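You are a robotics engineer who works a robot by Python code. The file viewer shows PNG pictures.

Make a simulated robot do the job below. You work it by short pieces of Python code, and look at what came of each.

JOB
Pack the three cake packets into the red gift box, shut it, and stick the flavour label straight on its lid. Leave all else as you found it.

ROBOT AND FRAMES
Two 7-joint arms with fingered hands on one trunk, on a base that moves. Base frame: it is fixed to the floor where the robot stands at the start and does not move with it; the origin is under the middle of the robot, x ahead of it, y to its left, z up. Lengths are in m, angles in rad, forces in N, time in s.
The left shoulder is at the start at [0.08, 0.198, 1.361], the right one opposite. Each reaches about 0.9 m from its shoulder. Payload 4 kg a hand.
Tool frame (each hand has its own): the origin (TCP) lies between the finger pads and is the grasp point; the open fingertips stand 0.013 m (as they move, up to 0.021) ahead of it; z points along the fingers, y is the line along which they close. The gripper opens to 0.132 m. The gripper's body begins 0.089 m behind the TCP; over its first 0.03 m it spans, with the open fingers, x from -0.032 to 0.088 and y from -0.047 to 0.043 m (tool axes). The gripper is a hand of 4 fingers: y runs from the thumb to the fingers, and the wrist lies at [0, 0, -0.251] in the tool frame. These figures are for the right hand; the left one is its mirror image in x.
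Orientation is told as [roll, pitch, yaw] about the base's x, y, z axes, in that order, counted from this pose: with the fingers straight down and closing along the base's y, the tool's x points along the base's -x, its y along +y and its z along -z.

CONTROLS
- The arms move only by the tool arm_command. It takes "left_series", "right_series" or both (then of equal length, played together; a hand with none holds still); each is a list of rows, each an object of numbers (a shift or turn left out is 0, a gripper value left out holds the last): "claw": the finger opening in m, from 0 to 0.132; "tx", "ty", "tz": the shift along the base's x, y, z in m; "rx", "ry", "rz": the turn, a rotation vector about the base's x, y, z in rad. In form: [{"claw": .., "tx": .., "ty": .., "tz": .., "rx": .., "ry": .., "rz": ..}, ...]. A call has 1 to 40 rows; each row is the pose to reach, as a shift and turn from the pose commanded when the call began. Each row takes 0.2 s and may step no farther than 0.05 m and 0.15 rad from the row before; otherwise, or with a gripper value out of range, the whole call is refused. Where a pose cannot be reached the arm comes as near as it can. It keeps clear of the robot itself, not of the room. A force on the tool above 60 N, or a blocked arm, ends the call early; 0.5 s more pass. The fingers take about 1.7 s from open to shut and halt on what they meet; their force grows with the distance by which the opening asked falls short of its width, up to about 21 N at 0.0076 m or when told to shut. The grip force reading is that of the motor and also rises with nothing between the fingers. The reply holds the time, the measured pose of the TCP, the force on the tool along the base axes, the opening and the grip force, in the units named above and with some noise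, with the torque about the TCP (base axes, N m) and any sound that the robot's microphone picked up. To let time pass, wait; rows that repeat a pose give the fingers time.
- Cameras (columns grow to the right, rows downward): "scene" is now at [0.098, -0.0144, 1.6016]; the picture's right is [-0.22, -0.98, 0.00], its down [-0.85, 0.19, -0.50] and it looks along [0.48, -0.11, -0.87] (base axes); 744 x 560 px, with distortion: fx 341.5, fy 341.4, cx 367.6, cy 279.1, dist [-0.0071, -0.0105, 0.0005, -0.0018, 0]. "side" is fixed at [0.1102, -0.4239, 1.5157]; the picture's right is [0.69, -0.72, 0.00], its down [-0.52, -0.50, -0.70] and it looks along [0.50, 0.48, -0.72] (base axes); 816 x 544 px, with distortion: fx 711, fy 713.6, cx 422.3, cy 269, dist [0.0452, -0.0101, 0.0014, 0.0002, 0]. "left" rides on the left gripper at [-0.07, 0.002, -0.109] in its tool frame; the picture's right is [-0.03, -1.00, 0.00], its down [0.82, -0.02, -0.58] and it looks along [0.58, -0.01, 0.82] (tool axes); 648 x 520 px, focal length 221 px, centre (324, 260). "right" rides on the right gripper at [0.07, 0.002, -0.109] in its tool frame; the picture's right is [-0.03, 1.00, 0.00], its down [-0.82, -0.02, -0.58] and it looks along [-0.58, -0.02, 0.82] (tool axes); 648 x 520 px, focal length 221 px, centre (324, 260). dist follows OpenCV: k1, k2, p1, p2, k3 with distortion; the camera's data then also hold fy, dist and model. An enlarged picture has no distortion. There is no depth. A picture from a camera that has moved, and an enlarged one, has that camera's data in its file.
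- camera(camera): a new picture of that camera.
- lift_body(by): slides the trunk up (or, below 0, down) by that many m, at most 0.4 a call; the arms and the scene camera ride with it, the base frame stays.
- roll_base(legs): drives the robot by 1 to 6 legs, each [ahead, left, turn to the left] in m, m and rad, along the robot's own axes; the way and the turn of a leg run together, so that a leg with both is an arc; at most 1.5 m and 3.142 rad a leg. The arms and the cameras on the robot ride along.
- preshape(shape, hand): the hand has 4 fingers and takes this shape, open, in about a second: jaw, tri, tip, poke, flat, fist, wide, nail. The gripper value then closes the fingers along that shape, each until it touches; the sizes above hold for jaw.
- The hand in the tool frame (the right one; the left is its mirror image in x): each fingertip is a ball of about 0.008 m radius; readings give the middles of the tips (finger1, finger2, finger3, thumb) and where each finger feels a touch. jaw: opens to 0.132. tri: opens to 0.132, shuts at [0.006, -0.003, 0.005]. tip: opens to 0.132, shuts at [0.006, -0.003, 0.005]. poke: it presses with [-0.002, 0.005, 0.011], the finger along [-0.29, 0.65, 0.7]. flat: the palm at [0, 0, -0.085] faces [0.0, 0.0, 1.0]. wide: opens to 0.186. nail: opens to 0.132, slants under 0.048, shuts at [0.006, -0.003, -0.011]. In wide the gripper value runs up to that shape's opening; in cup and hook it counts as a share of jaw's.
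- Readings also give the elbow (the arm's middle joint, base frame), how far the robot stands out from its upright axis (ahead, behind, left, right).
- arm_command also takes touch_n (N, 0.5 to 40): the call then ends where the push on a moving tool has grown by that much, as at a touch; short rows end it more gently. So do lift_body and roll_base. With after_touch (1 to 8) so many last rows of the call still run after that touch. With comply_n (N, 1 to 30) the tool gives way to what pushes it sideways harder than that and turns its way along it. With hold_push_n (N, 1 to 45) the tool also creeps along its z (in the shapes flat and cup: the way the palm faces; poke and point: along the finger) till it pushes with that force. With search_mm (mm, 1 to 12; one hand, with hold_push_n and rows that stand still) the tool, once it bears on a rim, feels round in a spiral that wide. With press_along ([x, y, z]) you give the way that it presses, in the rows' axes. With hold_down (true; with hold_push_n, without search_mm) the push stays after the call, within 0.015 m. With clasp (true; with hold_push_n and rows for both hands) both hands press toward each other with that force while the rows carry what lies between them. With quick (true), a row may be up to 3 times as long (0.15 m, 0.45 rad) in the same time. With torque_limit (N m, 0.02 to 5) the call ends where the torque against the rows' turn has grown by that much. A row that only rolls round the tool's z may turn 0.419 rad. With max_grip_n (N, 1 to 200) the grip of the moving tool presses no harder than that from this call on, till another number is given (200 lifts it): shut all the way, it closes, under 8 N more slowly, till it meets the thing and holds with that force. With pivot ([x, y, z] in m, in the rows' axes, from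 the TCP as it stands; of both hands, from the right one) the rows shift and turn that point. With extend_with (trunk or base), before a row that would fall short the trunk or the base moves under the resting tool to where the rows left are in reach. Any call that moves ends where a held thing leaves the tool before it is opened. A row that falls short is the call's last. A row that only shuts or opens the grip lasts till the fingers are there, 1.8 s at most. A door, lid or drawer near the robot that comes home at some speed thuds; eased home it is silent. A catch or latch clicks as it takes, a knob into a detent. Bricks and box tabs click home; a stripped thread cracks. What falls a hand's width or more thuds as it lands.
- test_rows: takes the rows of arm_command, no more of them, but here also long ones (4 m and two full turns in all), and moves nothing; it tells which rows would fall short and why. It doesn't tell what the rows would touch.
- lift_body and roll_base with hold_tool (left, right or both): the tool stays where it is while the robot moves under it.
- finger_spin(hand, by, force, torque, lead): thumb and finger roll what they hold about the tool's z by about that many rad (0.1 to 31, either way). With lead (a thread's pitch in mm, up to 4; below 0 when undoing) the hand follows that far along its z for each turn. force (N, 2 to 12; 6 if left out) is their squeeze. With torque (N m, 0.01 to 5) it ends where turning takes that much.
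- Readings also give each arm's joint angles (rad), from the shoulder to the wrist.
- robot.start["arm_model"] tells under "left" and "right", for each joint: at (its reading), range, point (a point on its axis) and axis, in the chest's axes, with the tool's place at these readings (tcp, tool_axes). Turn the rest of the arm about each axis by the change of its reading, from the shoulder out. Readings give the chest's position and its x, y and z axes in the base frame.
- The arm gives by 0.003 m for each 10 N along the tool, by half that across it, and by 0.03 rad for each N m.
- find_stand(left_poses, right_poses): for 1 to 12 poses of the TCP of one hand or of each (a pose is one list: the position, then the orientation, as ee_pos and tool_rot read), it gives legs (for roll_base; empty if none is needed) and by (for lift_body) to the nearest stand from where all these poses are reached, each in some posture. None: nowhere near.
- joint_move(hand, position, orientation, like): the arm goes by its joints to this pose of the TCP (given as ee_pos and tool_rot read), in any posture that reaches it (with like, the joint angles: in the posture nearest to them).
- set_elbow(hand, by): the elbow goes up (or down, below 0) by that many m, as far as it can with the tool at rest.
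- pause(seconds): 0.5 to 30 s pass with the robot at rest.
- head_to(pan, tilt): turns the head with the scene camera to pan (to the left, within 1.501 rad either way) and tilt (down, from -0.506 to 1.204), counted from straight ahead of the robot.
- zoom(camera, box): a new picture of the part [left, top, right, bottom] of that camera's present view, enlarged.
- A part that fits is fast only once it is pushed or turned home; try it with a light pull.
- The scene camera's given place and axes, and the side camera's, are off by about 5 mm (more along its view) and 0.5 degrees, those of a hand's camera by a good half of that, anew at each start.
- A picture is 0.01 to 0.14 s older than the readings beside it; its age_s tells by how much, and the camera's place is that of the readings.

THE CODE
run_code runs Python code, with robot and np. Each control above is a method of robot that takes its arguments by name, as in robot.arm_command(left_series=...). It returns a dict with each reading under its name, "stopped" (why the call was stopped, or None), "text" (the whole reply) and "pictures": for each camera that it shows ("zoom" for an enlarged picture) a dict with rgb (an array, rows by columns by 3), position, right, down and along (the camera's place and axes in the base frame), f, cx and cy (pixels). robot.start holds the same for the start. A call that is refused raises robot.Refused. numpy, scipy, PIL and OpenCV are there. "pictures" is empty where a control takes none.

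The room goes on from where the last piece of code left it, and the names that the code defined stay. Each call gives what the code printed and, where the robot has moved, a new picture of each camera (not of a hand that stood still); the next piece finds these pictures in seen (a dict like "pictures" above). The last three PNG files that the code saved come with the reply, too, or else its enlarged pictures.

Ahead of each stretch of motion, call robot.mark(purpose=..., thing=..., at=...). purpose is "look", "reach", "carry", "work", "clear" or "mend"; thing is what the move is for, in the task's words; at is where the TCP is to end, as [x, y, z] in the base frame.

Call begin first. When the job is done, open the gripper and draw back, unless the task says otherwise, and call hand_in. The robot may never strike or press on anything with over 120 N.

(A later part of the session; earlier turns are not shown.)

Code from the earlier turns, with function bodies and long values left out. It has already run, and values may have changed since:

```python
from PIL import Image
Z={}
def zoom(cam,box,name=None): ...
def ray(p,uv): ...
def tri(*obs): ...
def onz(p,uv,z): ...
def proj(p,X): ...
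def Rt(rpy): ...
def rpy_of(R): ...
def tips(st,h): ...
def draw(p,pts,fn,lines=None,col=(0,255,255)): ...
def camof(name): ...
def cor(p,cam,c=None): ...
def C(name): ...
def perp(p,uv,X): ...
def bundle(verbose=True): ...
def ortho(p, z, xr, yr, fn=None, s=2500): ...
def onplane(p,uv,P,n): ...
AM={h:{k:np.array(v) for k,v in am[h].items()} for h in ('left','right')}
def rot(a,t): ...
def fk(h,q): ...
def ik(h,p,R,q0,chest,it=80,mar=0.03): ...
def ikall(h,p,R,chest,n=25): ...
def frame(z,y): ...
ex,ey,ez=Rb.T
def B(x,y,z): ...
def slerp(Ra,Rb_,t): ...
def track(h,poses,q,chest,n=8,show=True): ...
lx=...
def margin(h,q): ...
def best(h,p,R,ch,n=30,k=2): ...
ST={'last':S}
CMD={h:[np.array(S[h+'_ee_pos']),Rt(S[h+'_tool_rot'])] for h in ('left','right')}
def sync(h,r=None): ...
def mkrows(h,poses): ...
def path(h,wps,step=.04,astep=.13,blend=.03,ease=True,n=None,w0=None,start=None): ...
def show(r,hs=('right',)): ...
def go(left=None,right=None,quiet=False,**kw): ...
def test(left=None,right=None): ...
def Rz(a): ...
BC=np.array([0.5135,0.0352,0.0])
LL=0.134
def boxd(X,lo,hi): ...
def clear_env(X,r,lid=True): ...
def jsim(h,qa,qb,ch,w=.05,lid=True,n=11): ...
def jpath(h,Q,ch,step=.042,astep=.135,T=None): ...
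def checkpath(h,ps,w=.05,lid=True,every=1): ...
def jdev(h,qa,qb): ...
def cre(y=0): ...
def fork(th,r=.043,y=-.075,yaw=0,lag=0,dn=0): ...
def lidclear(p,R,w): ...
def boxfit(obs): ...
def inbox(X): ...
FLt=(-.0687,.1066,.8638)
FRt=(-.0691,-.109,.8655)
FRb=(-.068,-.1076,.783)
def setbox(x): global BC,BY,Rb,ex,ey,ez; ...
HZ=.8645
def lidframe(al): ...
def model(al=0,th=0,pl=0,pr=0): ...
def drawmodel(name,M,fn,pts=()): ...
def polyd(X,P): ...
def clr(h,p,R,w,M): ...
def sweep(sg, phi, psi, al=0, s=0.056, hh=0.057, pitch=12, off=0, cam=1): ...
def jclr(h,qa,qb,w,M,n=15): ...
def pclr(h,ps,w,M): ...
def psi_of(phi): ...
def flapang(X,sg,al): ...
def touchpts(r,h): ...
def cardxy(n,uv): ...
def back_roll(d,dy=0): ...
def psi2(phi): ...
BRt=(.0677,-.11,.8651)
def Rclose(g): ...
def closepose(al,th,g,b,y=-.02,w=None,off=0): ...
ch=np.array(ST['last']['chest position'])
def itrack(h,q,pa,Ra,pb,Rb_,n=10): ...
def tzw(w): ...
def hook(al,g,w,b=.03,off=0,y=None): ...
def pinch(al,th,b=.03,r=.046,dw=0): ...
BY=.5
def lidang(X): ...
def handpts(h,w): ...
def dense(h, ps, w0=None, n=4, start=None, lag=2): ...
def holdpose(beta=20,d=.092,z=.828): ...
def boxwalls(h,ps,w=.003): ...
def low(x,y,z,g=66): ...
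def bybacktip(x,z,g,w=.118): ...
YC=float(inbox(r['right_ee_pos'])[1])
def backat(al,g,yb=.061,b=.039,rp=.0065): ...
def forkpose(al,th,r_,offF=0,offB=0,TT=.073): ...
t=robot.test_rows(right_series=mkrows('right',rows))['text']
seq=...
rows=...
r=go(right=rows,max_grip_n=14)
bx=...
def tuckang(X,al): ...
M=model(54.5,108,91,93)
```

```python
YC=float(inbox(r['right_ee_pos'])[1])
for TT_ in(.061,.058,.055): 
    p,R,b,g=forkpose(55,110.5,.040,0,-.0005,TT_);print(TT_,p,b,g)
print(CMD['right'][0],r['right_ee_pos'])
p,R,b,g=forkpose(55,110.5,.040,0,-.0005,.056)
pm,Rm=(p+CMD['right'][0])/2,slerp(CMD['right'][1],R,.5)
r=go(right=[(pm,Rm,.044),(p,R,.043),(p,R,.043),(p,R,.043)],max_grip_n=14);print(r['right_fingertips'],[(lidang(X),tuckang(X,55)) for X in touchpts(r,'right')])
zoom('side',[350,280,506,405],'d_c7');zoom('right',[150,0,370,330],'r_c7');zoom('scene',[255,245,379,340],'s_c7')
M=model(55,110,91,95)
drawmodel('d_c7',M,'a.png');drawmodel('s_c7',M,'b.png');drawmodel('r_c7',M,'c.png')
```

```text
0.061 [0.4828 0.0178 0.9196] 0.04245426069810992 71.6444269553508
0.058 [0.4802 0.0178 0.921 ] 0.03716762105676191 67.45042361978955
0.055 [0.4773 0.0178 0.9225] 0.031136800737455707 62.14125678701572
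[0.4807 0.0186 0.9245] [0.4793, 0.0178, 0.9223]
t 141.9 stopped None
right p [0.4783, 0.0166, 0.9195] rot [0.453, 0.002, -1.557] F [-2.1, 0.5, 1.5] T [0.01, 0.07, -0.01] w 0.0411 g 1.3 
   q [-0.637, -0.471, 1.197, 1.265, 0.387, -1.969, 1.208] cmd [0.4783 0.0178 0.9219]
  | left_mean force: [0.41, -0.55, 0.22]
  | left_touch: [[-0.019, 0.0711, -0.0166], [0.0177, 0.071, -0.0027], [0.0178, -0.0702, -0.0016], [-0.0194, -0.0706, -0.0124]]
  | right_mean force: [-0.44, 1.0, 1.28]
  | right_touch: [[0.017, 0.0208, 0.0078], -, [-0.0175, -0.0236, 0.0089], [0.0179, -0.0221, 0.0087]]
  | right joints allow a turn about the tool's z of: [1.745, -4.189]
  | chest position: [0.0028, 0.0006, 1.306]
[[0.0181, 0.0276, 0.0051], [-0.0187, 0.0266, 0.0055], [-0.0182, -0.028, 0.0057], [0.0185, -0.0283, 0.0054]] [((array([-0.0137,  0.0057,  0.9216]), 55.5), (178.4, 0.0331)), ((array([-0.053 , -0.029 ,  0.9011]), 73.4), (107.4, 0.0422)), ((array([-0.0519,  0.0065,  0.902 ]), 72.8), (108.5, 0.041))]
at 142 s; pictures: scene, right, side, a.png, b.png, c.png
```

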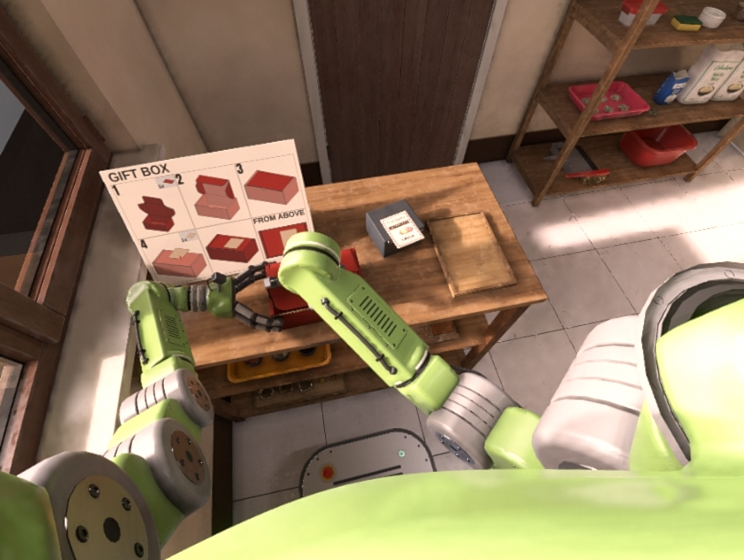

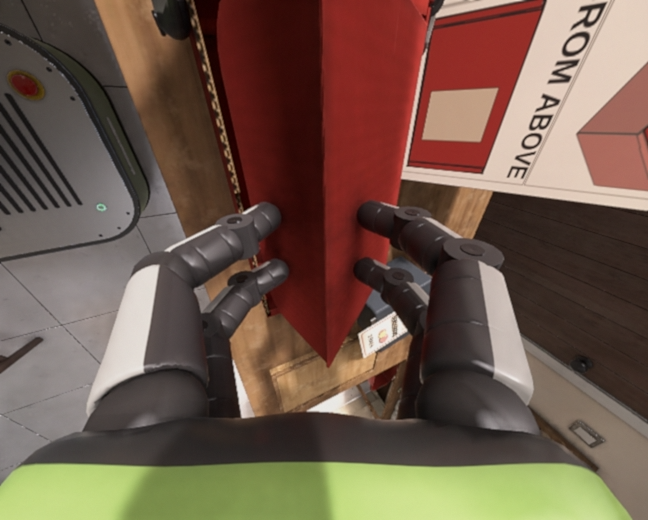

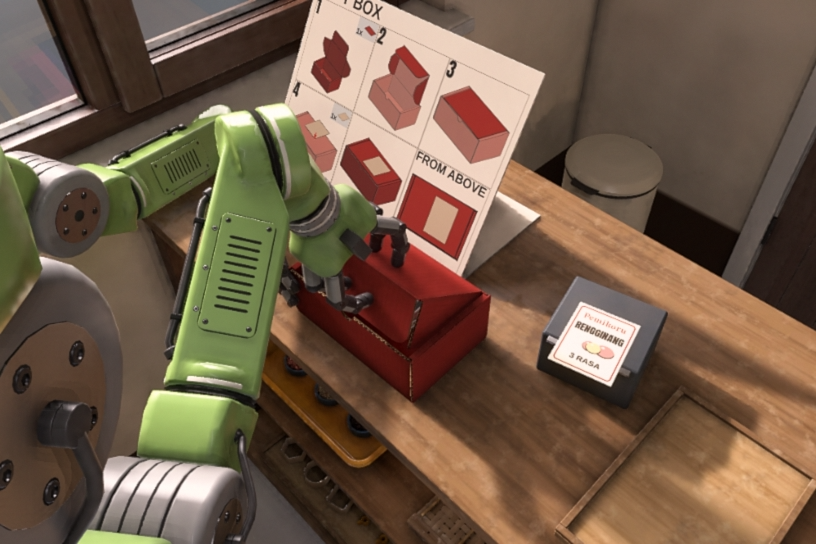

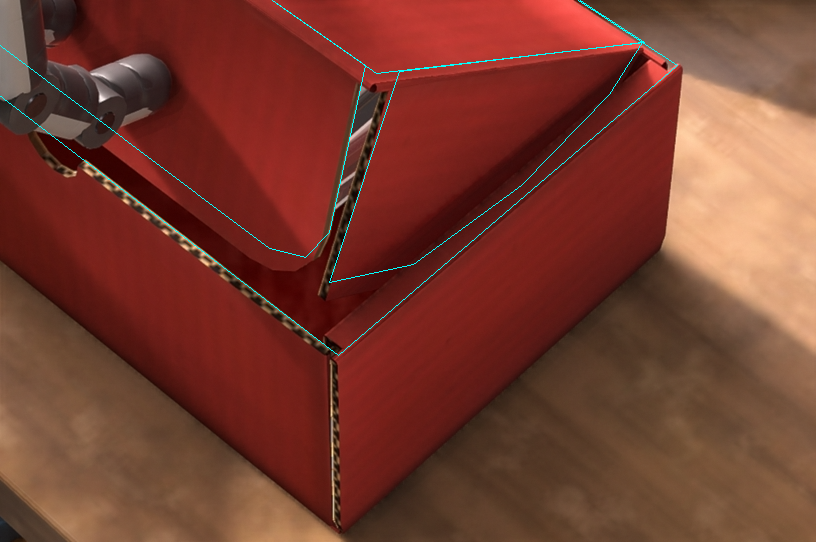

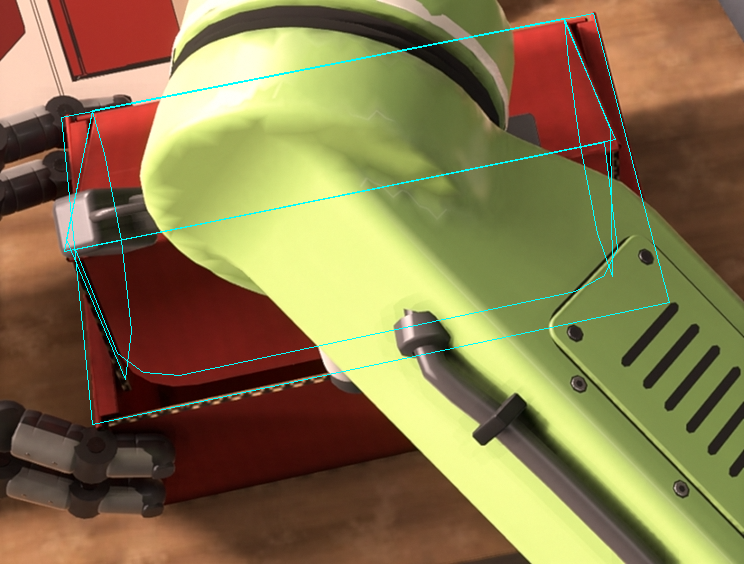

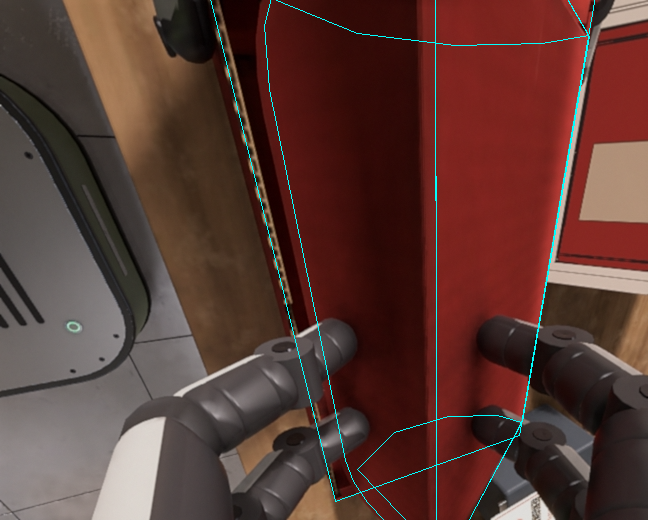

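```python
Hh=B(.0695,0,HZ)
p0,R0c=CMD['right']
def abouthinge(p,R,d): 
    Q=rot(-ey,np.radians(d));return Hh+Q@(p-Hh),Q@R
rows=[abouthinge(p0,R0c,d) for d in(1.5,3.5,5.5,7.5,9.3)]
print(rows[-1][0],boxwalls('right',[rows[-1]],.041))
r=go(right=rows,touch_n=7);print([(lidang(X),tuckang(X,66)) for X in touchpts(r,'right')])
zoom('side',[300,240,506,405],'d_c8');drawmodel('d_c8',model(66,109,91,95),'a.png')
```

```text
[0.4704 0.0177 0.9042] 0.009
t 143.5 stopped None
right p [0.4706, 0.0166, 0.9045] rot [0.612, 0.001, -1.562] F [-1.9, -0.4, 1.7] T [-0.01, 0.1, 0.03] w 0.0433 g 0.1 
   q [-0.716, -0.567, 1.094, 1.401, 0.15, -1.737, 1.192] cmd [0.4704 0.0177 0.9042]
  | left_touch: [[-0.0187, 0.0707, -0.0174], [0.0182, 0.071, -0.0048], [0.0179, -0.0702, -0.0024], [-0.0189, -0.0705, -0.0109]]
  | right_touch: [-, -, [-0.0185, -0.024, 0.0099], [0.0192, -0.0244, 0.0101]]
  | right joints allow a turn about the tool's z of: [1.745, -4.189]
  | chest position: [0.0027, 0.0002, 1.306]
[((array([-0.0575, -0.0298,  0.8826]), 81.9), (106.9, 0.0367)), ((array([-0.0576,  0.0079,  0.8822]), 82.1), (106.7, 0.0371))]
at 144 s; pictures: scene, right, side, a.png
```

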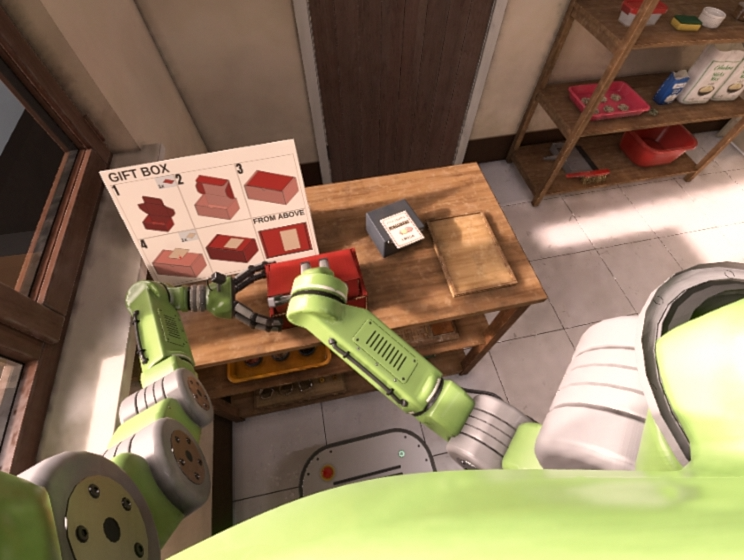

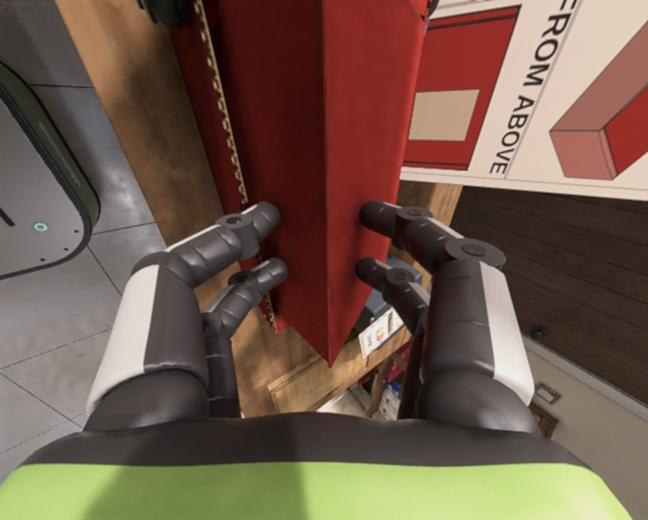

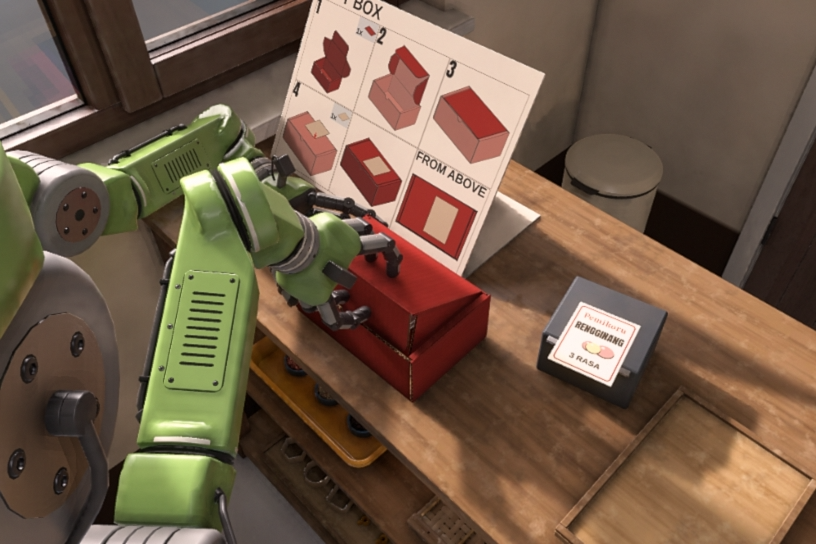

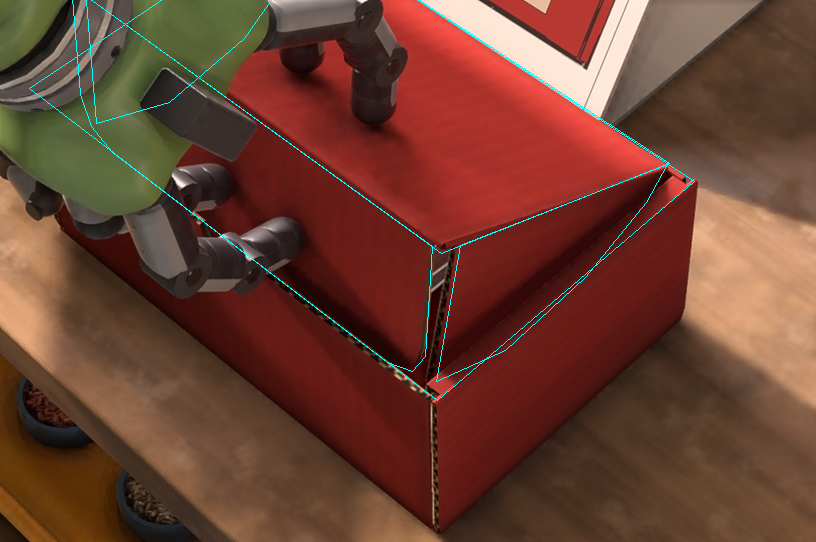

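```python
def presspose(al,g,b,rp=.0095,t=.056):
    H,U,N=lidframe(al);R=Rclose(g);Pb=H+U*(LL-b)-N*rp+ey*YC
    return Pb-R[:,1]*t/2-R[:,2]*.005,R
seq=[(66,61,.031,.0085),(67.5,67,.028,.0085),(70,73,.025,.009),(74,77,.023,.0095),(78.5,79,.022,.0095),(83,80,.021,.0095),(86.5,80,.021,.0095),(89,80,.021,.0095),(90.5,80,.021,.0095)]
rows=[presspose(*s_) for s_ in seq]
for s_,x in zip(seq,rows):
    Pf=x[0]-x[1][:,1]*.028+x[1][:,2]*.005;print(s_[0],np.round(x[0],4),np.round(inbox(Pf),4),tuckang(Pf,s_[0]))
robot.mark(purpose='work',thing='lid of the red gift box',at=list(rows[-1][0]))
r=go(right=rows,touch_n=8);print([lidang(X) for X in touchpts(r,'right')])
zoom('side',[300,240,506,405],'d_c9');drawmodel('d_c9',model(90,90,91,95),'a.png')
zoom('left',[124,80,524,320],'l_c9')
Image.fromarray(Z['l_c9']['rgb']).save('b.png')
```

```text
66 [0.466  0.0177 0.905 ] [-0.0701 -0.0102  0.887 ] (85.7, 0.0363)
67.5 [0.4612 0.0176 0.9066] [-0.0767 -0.0102  0.891 ] (70.3, 0.0334)
70 [0.456  0.0176 0.9068] [-0.0834 -0.0102  0.8939] (51.4, 0.0316)
74 [0.4511 0.0175 0.9028] [-0.0891 -0.0102  0.8916] (34.2, 0.0314)
78.5 [0.4473 0.0175 0.8957] [-0.0933 -0.0102  0.8855] (21.9, 0.032)
83 [0.4441 0.0175 0.8878] [-0.0966 -0.0102  0.878 ] (11.9, 0.0333)
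86.5 [0.4429 0.0175 0.8809] [-0.0979 -0.0102  0.8712] (6.1, 0.0336)
89 [0.4423 0.0174 0.876 ] [-0.0985 -0.0102  0.8662] (2.0, 0.034)
90.5 [0.4421 0.0174 0.8731] [-0.0987 -0.0102  0.8633] (-0.4, 0.0342)
t 144.7 stopped stopped in row 4 (right hand): the held thing left the tool; the commanded pose is now the measured one
right p [0.4638, 0.0167, 0.9057] rot [0.434, 0.003, -1.562] F [0.5, 0.6, -0.5] T [0.0, -0.01, -0.02] w 0.044 g 0.0 
   q [-0.654, -0.508, 1.19, 1.279, 0.384, -1.955, 1.229] cmd [0.4638 0.0167 0.9057]
  | left_touch: [[-0.0199, 0.0697, -0.0167], [0.0179, 0.0697, -0.0029], [0.0183, -0.069, -0.0014], [-0.0189, -0.071, -0.0106]]
  | right joints allow a turn about the tool's z of: [1.745, -4.189]
  | chest position: [0.0011, 0.0014, 1.306]
  | stopped in row 4 (right hand): the held thing left the tool; the commanded pose is now the measured one
[]
at 145 s; pictures: scene, right, left, side, a.png, b.png
```

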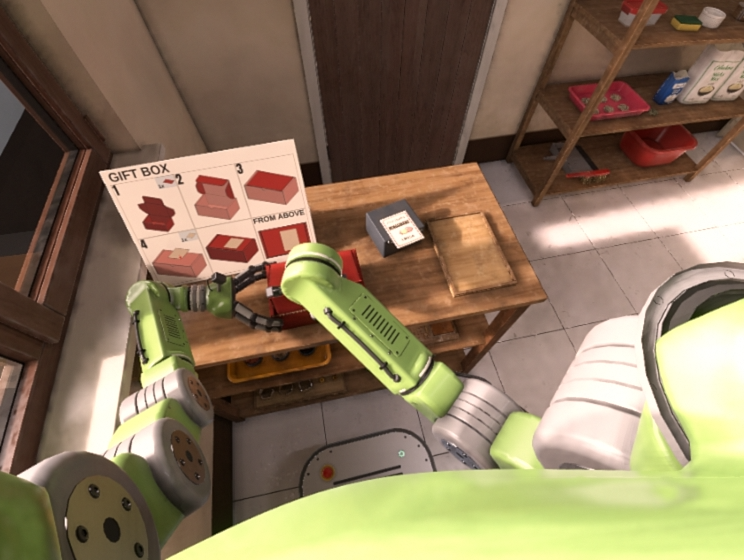

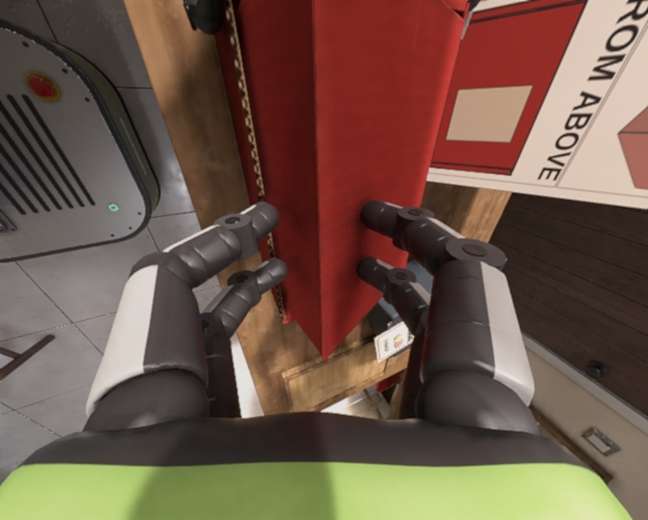

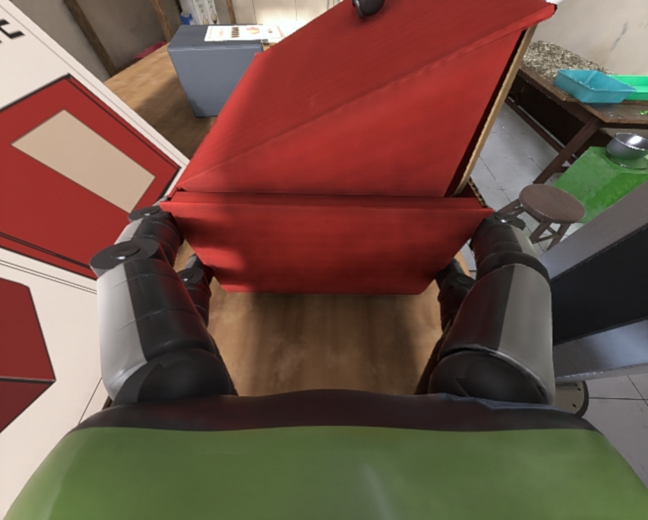

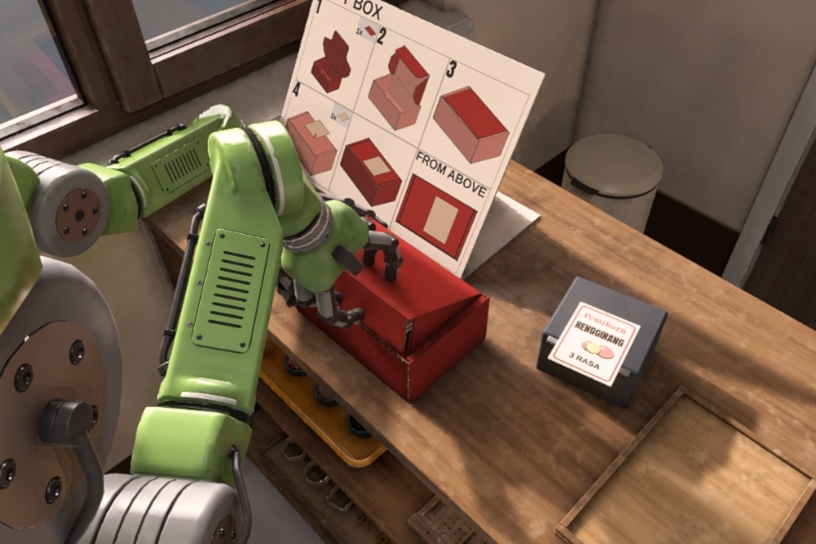

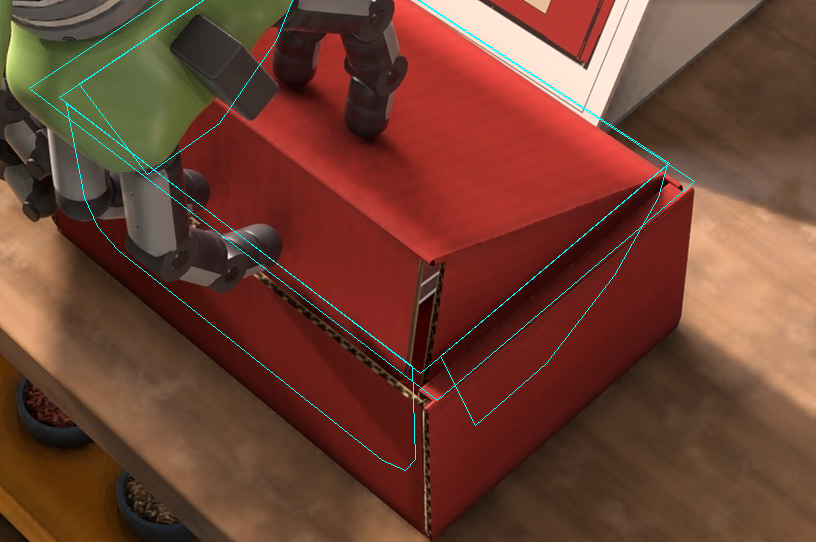

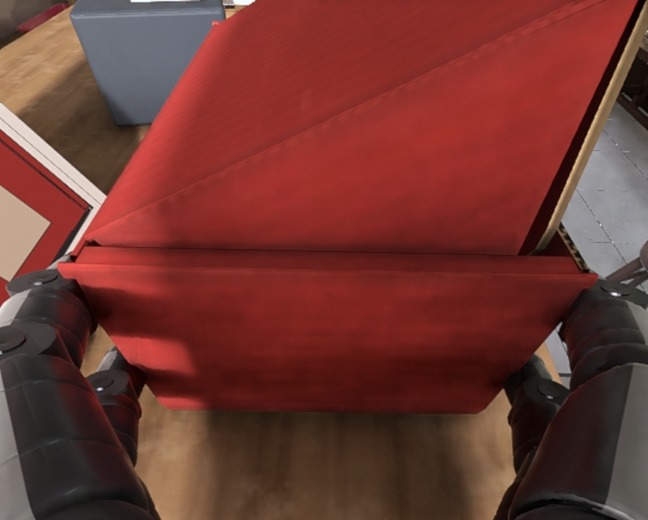

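```python
r=go(right=rows[2:],touch_n=8);print([lidang(X) for X in touchpts(r,'right')])
zoom('side',[300,240,506,405],'d_c9');drawmodel('d_c9',model(90,90,91,95),'a.png')
zoom('left',[124,80,524,320],'l_c9')
Image.fromarray(Z['l_c9']['rgb']).save('b.png')
```

```text
t 147.1 stopped None
right p [0.4424, 0.0171, 0.8714] rot [0.174, -0.001, -1.559] F [-0.3, 0.0, 0.5] T [0.06, -0.02, 0.01] w 0.0435 g 0.1 
   q [-0.593, -0.417, 1.243, 1.044, 0.639, -2.135, 1.299] cmd [0.4421 0.0174 0.8731]
  | left_touch: [[-0.0199, 0.07, -0.0161], [0.0179, 0.0699, -0.0029], [0.0179, -0.0706, -0.002], [-0.0186, -0.0708, -0.0112]]
  | right_touch: [[0.0197, 0.0285, 0.0155], -, -, -]
  | right joints allow a turn about the tool's z of: [1.745, -4.538]
  | chest position: [0.002, 0.0009, 1.3055]
[(array([-0.041 ,  0.0092,  0.861 ]), 91.8)]
at 147 s; pictures: scene, right, side, a.png, b.png
```

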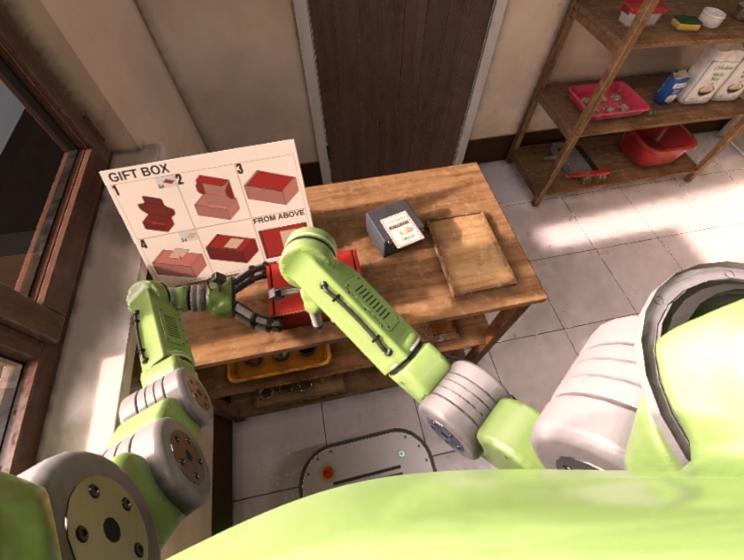

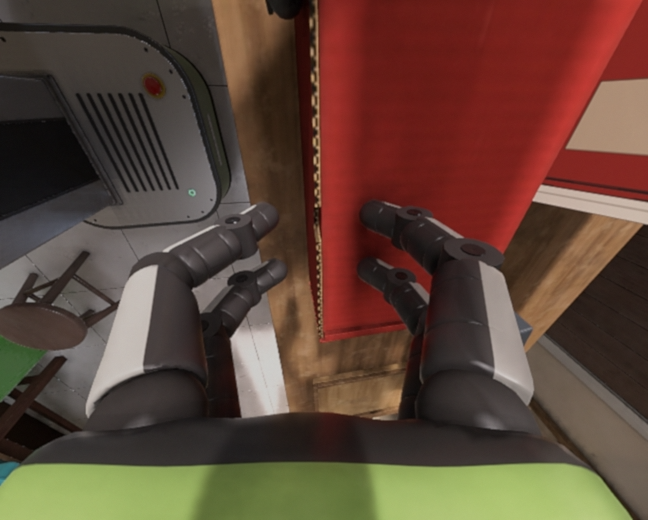

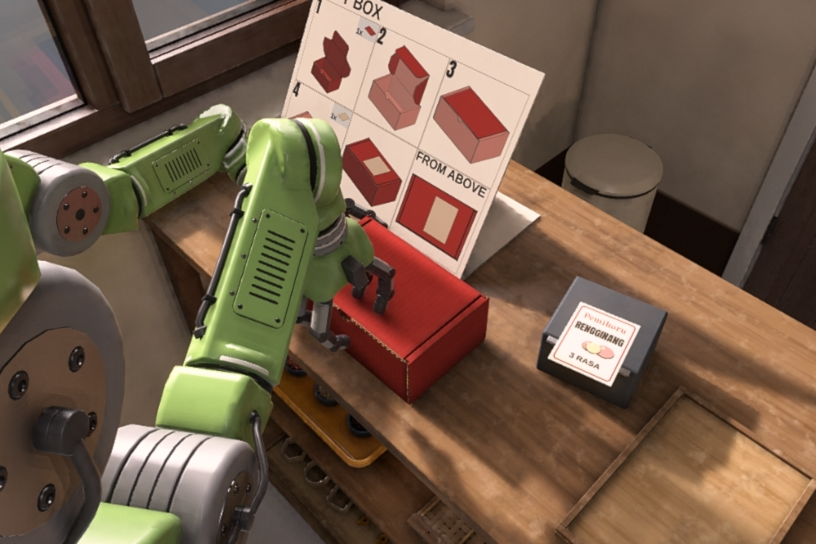

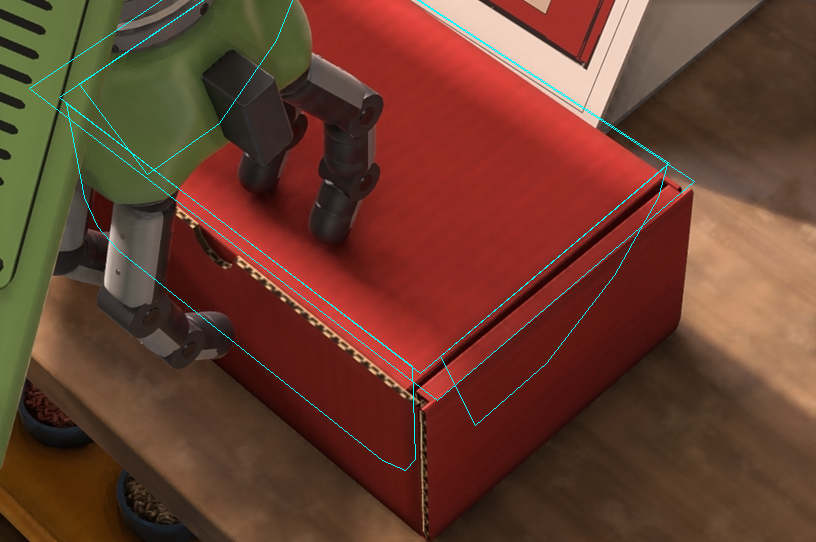

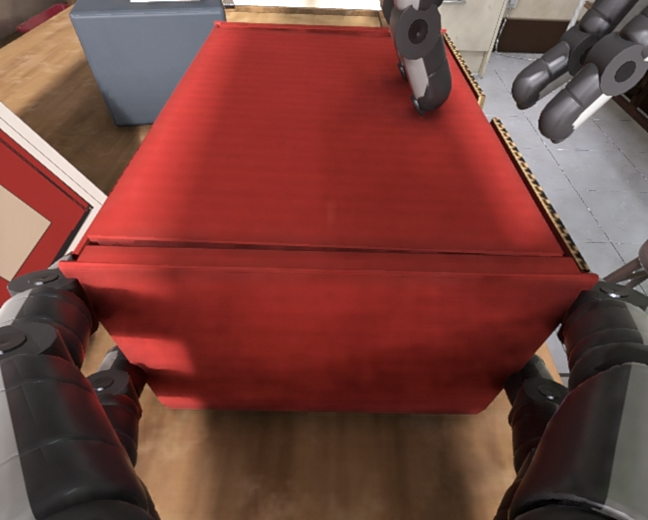

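```python
r=robot.camera(camera='scene')
print(r['text'])
from PIL import Image
Image.fromarray(r['pictures']['scene']['rgb']).save('a_scene.png')
r=robot.camera(camera='side')
Image.fromarray(r['pictures']['side']['rgb']).save('a_side.png')
r=robot.camera(camera='right')
Image.fromarray(r['pictures']['right']['rgb']).save('a_right.png')
```

```text
taken
at 147 s; pictures: a_scene.png, a_side.png, a_right.png
```

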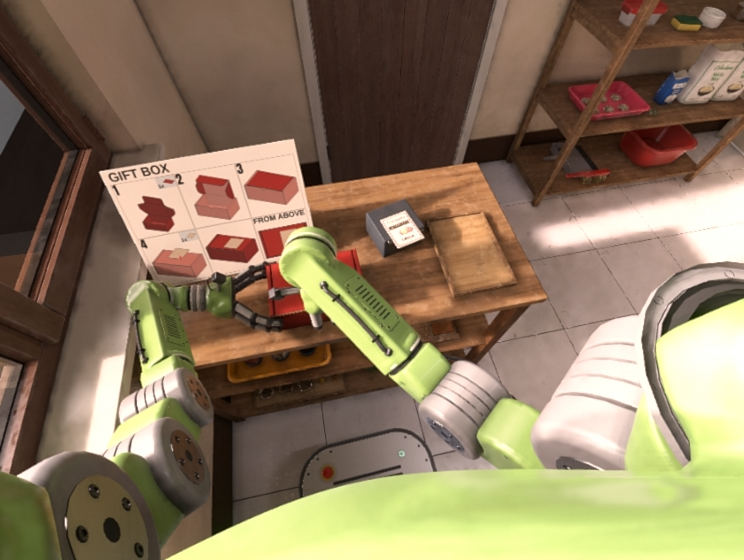

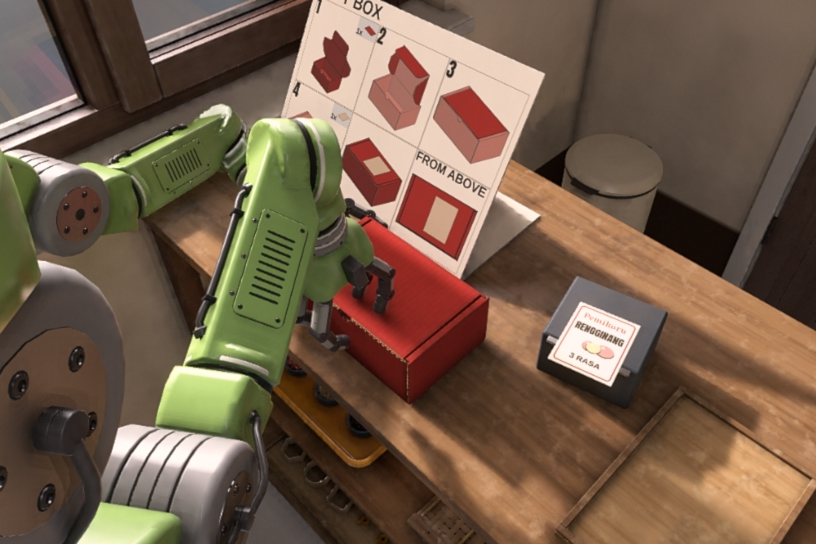

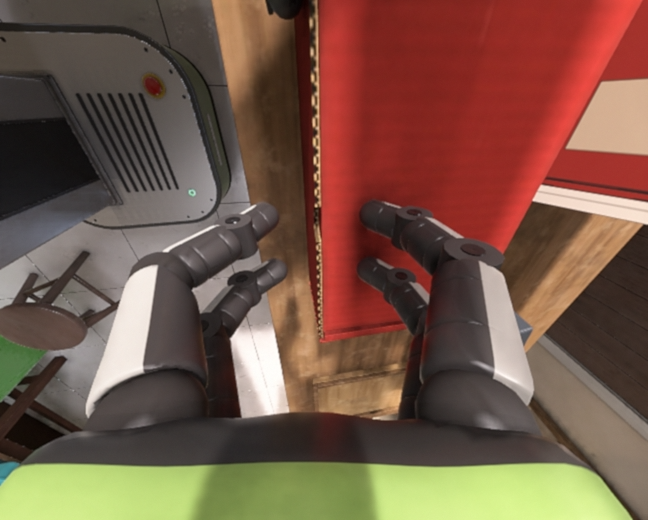

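```python
p=zoom('side',[320,260,510,420],'d_b1');Image.fromarray(p['rgb']).save('z1.png')
p=zoom('side',[520,260,690,420],'d_l1');Image.fromarray(p['rgb']).save('z2.png')
p=zoom('right',[240,150,420,360],'r_b1');Image.fromarray(p['rgb']).save('z3.png')
```

```text
at 147 s; pictures: z1.png, z2.png, z3.png
```

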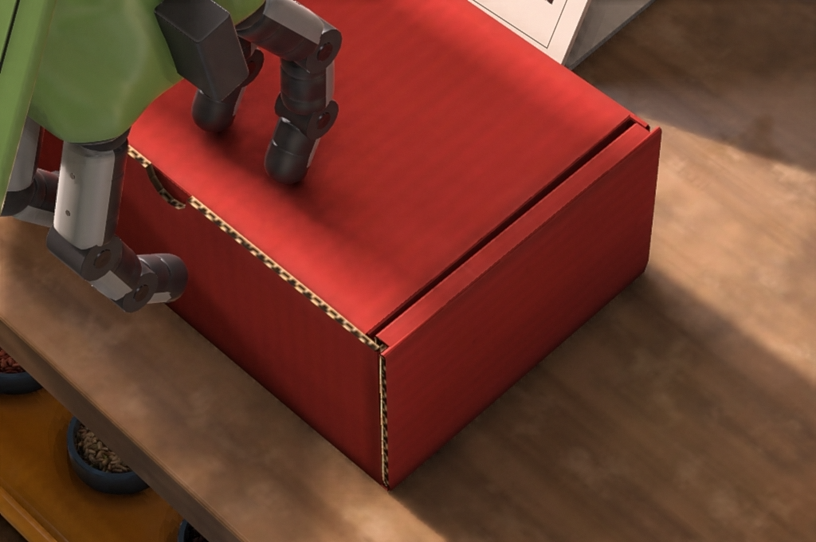

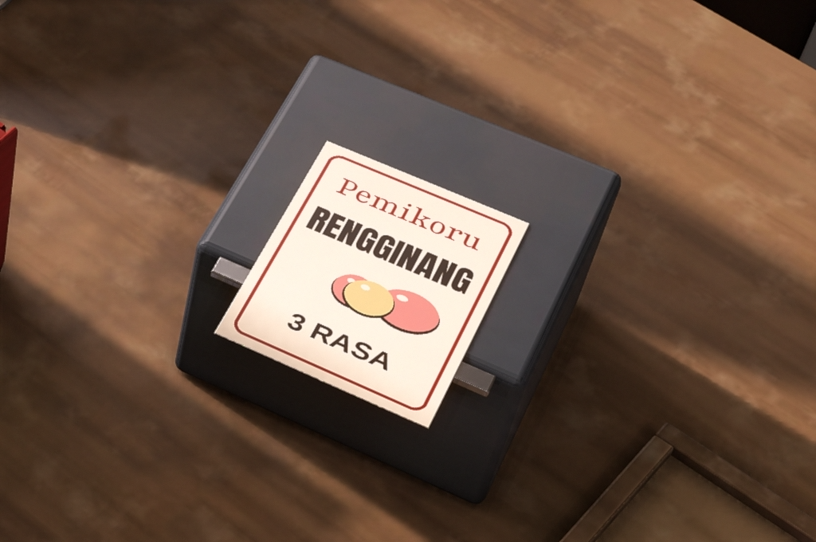

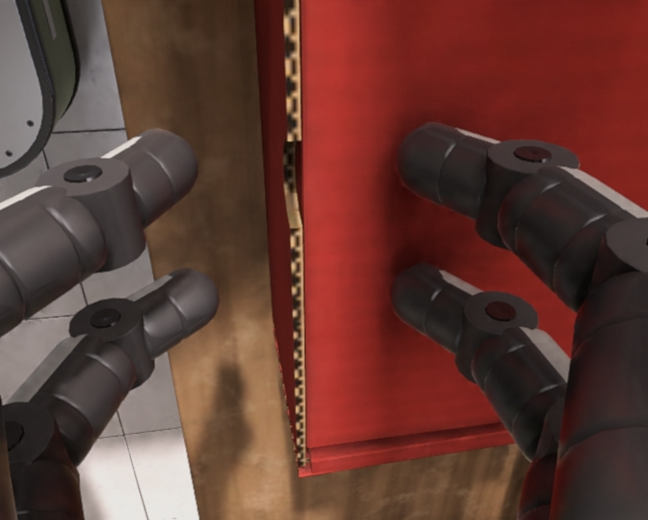

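```python
p0,Rr0=CMD['right']
robot.mark(purpose='work',thing='lid of the red gift box',at=list(p0+[0,0,-.005]))
ps=[(p0+np.array([0,0,-d]),Rr0,None) for d in (.001,.002,.003,.004,.005)]
r=go(right=ps,touch_n=4)
print(r['text'])
p=zoom('side',[320,260,510,420],'d_b2');Image.fromarray(p['rgb']).save('z1.png')
```

```text
t 148.9 stopped stopped in row 5 (right hand): the force on the tool changed by as much as was asked; the commanded pose now lies on the row's line, as far along as the tool got
right p [0.4421, 0.0172, 0.8688] rot [0.178, -0.002, -1.562] F [0.2, -0.1, 0.7] T [0.01, -0.03, 0.01] w 0.0438 g 0.1 
   q [-0.595, -0.422, 1.239, 1.049, 0.63, -2.124, 1.297] cmd [0.4421 0.0172 0.8688]
  | left_touch: [[-0.0201, 0.0696, -0.0152], [0.0191, 0.0699, -0.0017], [0.0176, -0.0712, -0.0021], [-0.0188, -0.0707, -0.0133]]
  | right_touch: [-, [-0.0176, 0.0299, 0.0155], -, -]
  | right joints allow a turn about the tool's z of: [1.745, -4.538]
  | chest position: [0.0024, 0.0008, 1.3054]
  | stopped in row 5 (right hand): the force on the tool changed by as much as was asked; the commanded pose now lies on the row's line, as far along as the tool got
t: 148.9
left_ee_pos: [0.5128, 0.1291, 0.8279]
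left_tool_rot: [0.0, -1.233, -1.579]
left_ft_force: [-0.2, 0.4, -0.6]
left_wrist_torque: [-0.12, -0.01, -0.07]
left_width: 0.1399
left_grasp_force: 8.3
left_shape: wide
left_fingertips: [[-0.0182, 0.0781, 0.0017], [0.0182, 0.0764, 0.0027], [0.0177, -0.077, 0.0025], [-0.019, -0.0789, 0.003]]
left_touch: [[-0.0201, 0.0696, -0.0152], [0.0191, 0.0699, -0.0017], [0.0176, -0.0712, -0.0021], [-0.0188, -0.0707, -0.0133]]
left_joint angles: [0.37, 0.377, 0.143, 0.808, 1.986, -2.313, 0.483]
left_elbow: [0.2465, 0.2628, 1.0208]
right_ee_pos: [0.4421, 0.0172, 0.8688]
right_tool_rot: [0.178, -0.002, -1.562]
right_ft_force: [0.2, -0.1, 0.7]
right_wrist_torque: [0.01, -0.03, 0.01]
right_width: 0.0438
right_grasp_force: 0.1
right_shape: jaw
right_fingertips: [[0.0182, 0.0283, 0.0044], [-0.0176, 0.0299, 0.0051], [-0.0177, -0.0296, 0.0055], [0.0195, -0.0295, 0.0045]]
right_touch: [-, [-0.0176, 0.0299, 0.0155], -, -]
right_joint angles: [-0.595, -0.422, 1.239, 1.049, 0.63, -2.124, 1.297]
right_elbow: [0.1457, -0.1565, 1.0651]
right joints allow a turn about the tool's z of: [1.745, -4.538]
trunk travel left (down, up): [-0.715, 0.125]
robot x, y, heading: [0.0003, -0.0007, -0.001]
stands out: [0.6, 0.275, 0.421, 0.316]
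chest position: [0.0024, 0.0008, 1.3054]
chest axes: [[1.0, 0.0, -0.0021], [0.0, 1.0, -0.0008], [0.0021, 0.0008, 1.0]]
head pan, tilt: [-0.216, 1.051]
stopped in row 5 (right hand): the force on the tool changed by as much as was asked; the commanded pose now lies on the row's line, as far along as the tool got
at 149 s; pictures: scene, side, z1.png
```

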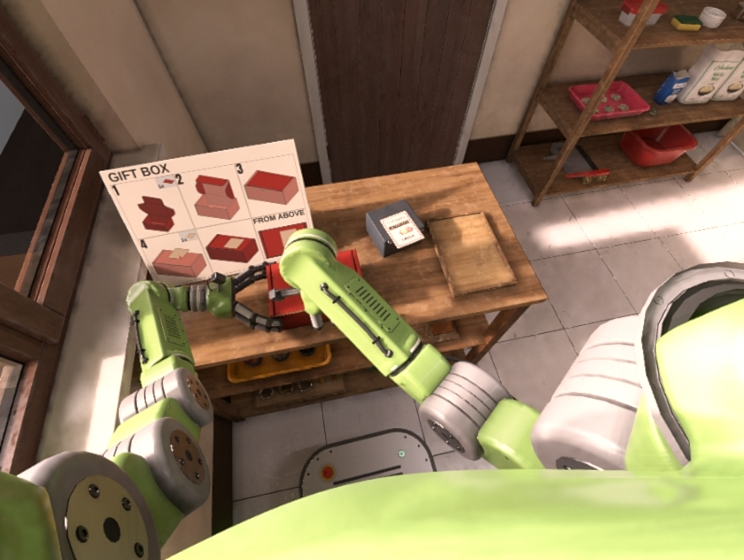

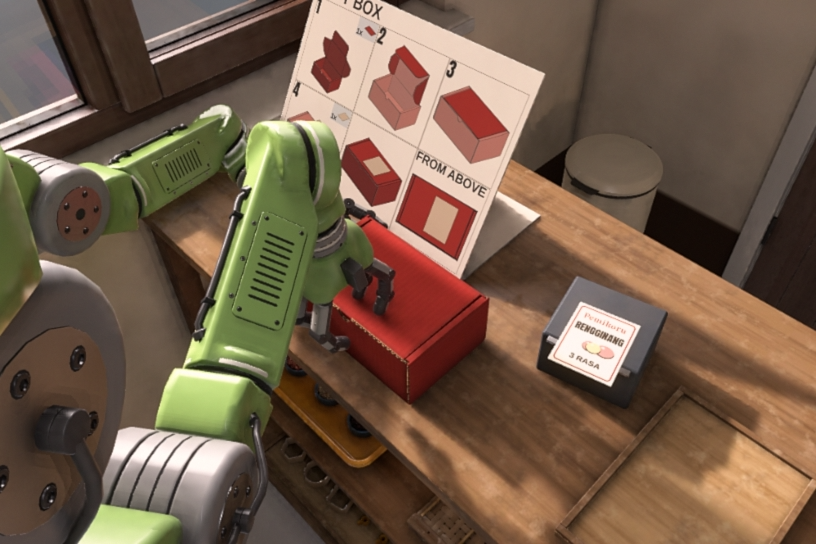

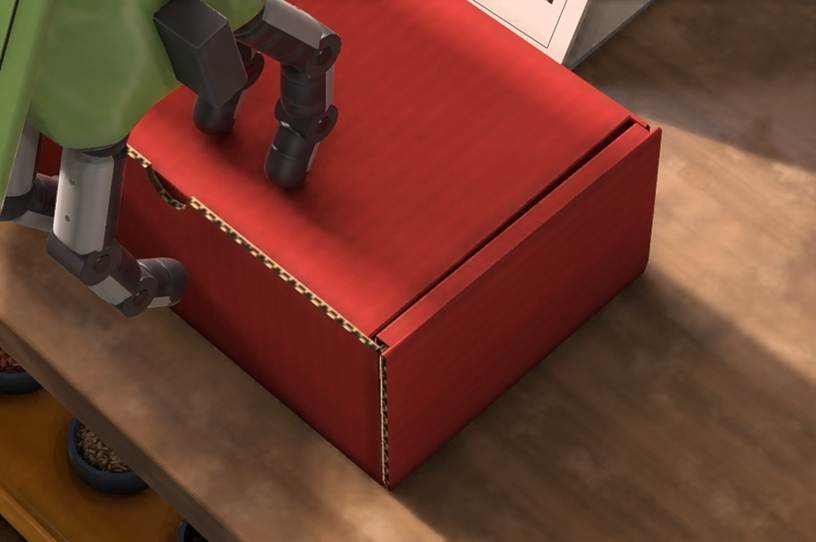

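```python
print(AM['right']['range'].T, AM['left']['range'].T)
print(lx, ch, BC, BY)
ly=np.cross([0,0,1],lx)
LF=np.array([0.5708,-0.2228,0.8555])
def Rlab(g,yaw):
    g=np.radians(g);d=np.array([np.cos(yaw),np.sin(yaw),0]);u=np.array([0,0,1.])
    return frame(d*np.cos(g)-u*np.sin(g),d*np.sin(g)+u*np.cos(g))
ch=np.array(ST['last']['chest position'])
q=np.array(ST['last']['right_joint angles'])
p0,Rr0=CMD['right']
W=[(p0+[0,0,.04],Rr0),(np.array([0.47,-0.15,0.91]),Rlab(40,.15)),(LF-.05*lx+[0,0,.01],Rlab(15,.231)),(LF+.003*lx,Rlab(15,.231)),(LF+.015*lx+[0,0,.047],Rlab(30,.231)),(LF+[0,0,.12],Rlab(25,.231)),(np.array([0.47,0.008,0.96]),Rlab(25,0)),(np.array([0.47,0.008,0.895]),Rlab(22,0)),(np.array([0.42,0.008,0.90]),Rlab(22,0))]
pa,Ra=p0,Rr0
for pb,Rb_ in W:
    q,e=itrack('right',q,pa,Ra,pb,Rb_,20);pa,Ra=pb,Rb_
    print(np.round(pb,3),np.round(q,2),round(e,4))
test(right=[(p,R,None) for p,R in W])
```

```text
[[-1.8675 -1.1519 -0.4538  0.0349 -2.8623 -2.8623 -3.002 ]
 [ 1.8675  2.1642  1.6581  2.5656  2.8623  2.8623  3.002 ]] [[-1.8675 -1.1519 -0.4538  0.0349 -2.8623 -2.8623 -3.002 ]
 [ 1.8675  2.1642  1.6581  2.5656  2.8623  2.8623  3.002 ]]
[0.9734 0.229  0.    ] [ 0.0022 -0.0003  1.3127] [0.514  0.0284 0.    ] 0.009472715256611737
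[0.442 0.017 0.909] [-0.59 -0.43  1.34  1.03  0.71 -2.25  1.36] 0.0
[ 0.47 -0.15  0.91] [-0.09 -0.9   0.84  1.88  0.36 -1.11  0.23] 0.0
[ 0.522 -0.234  0.866] [ 0.43 -0.53  0.36  1.66  1.44 -0.78 -1.15] 0.0
[ 0.574 -0.222  0.856] [ 0.31 -0.39  0.35  1.52  1.37 -0.65 -1.13] 0.0
[ 0.585 -0.219  0.903] [ 0.24 -0.48  0.7   1.56  0.82 -1.01 -0.36] 0.0002
[ 0.571 -0.223  0.976] [ 0.28 -0.57  0.79  1.71  0.88 -1.1  -0.31] 0.0
[0.47  0.008 0.96 ] [-0.9  -0.63  0.75  1.75 -0.51 -1.36  1.35] 0.0
[0.47  0.008 0.895] [-0.92 -0.57  0.6   1.63 -0.72 -1.2   1.53] 0.0001
[0.42  0.008 0.9  ] [-1.09 -0.66  0.61  1.71 -0.72 -1.38  1.69] 0.0
right hand would fall short: row 3, 4, 5 (row 3: the arm would meet the robot's body; short by 0.079 m and 0.332 rad; another posture of the arm reaches the last pose; with extend_with the robot looks for a place from which the rows are in reach)
right fingertips at the last pose, as now bent (base frame): [[0.436, 0.026, 0.925], [0.436, -0.01, 0.926], [0.413, -0.01, 0.871], [0.413, 0.027, 0.871]]
at 149 s; pictures: scene, side
```

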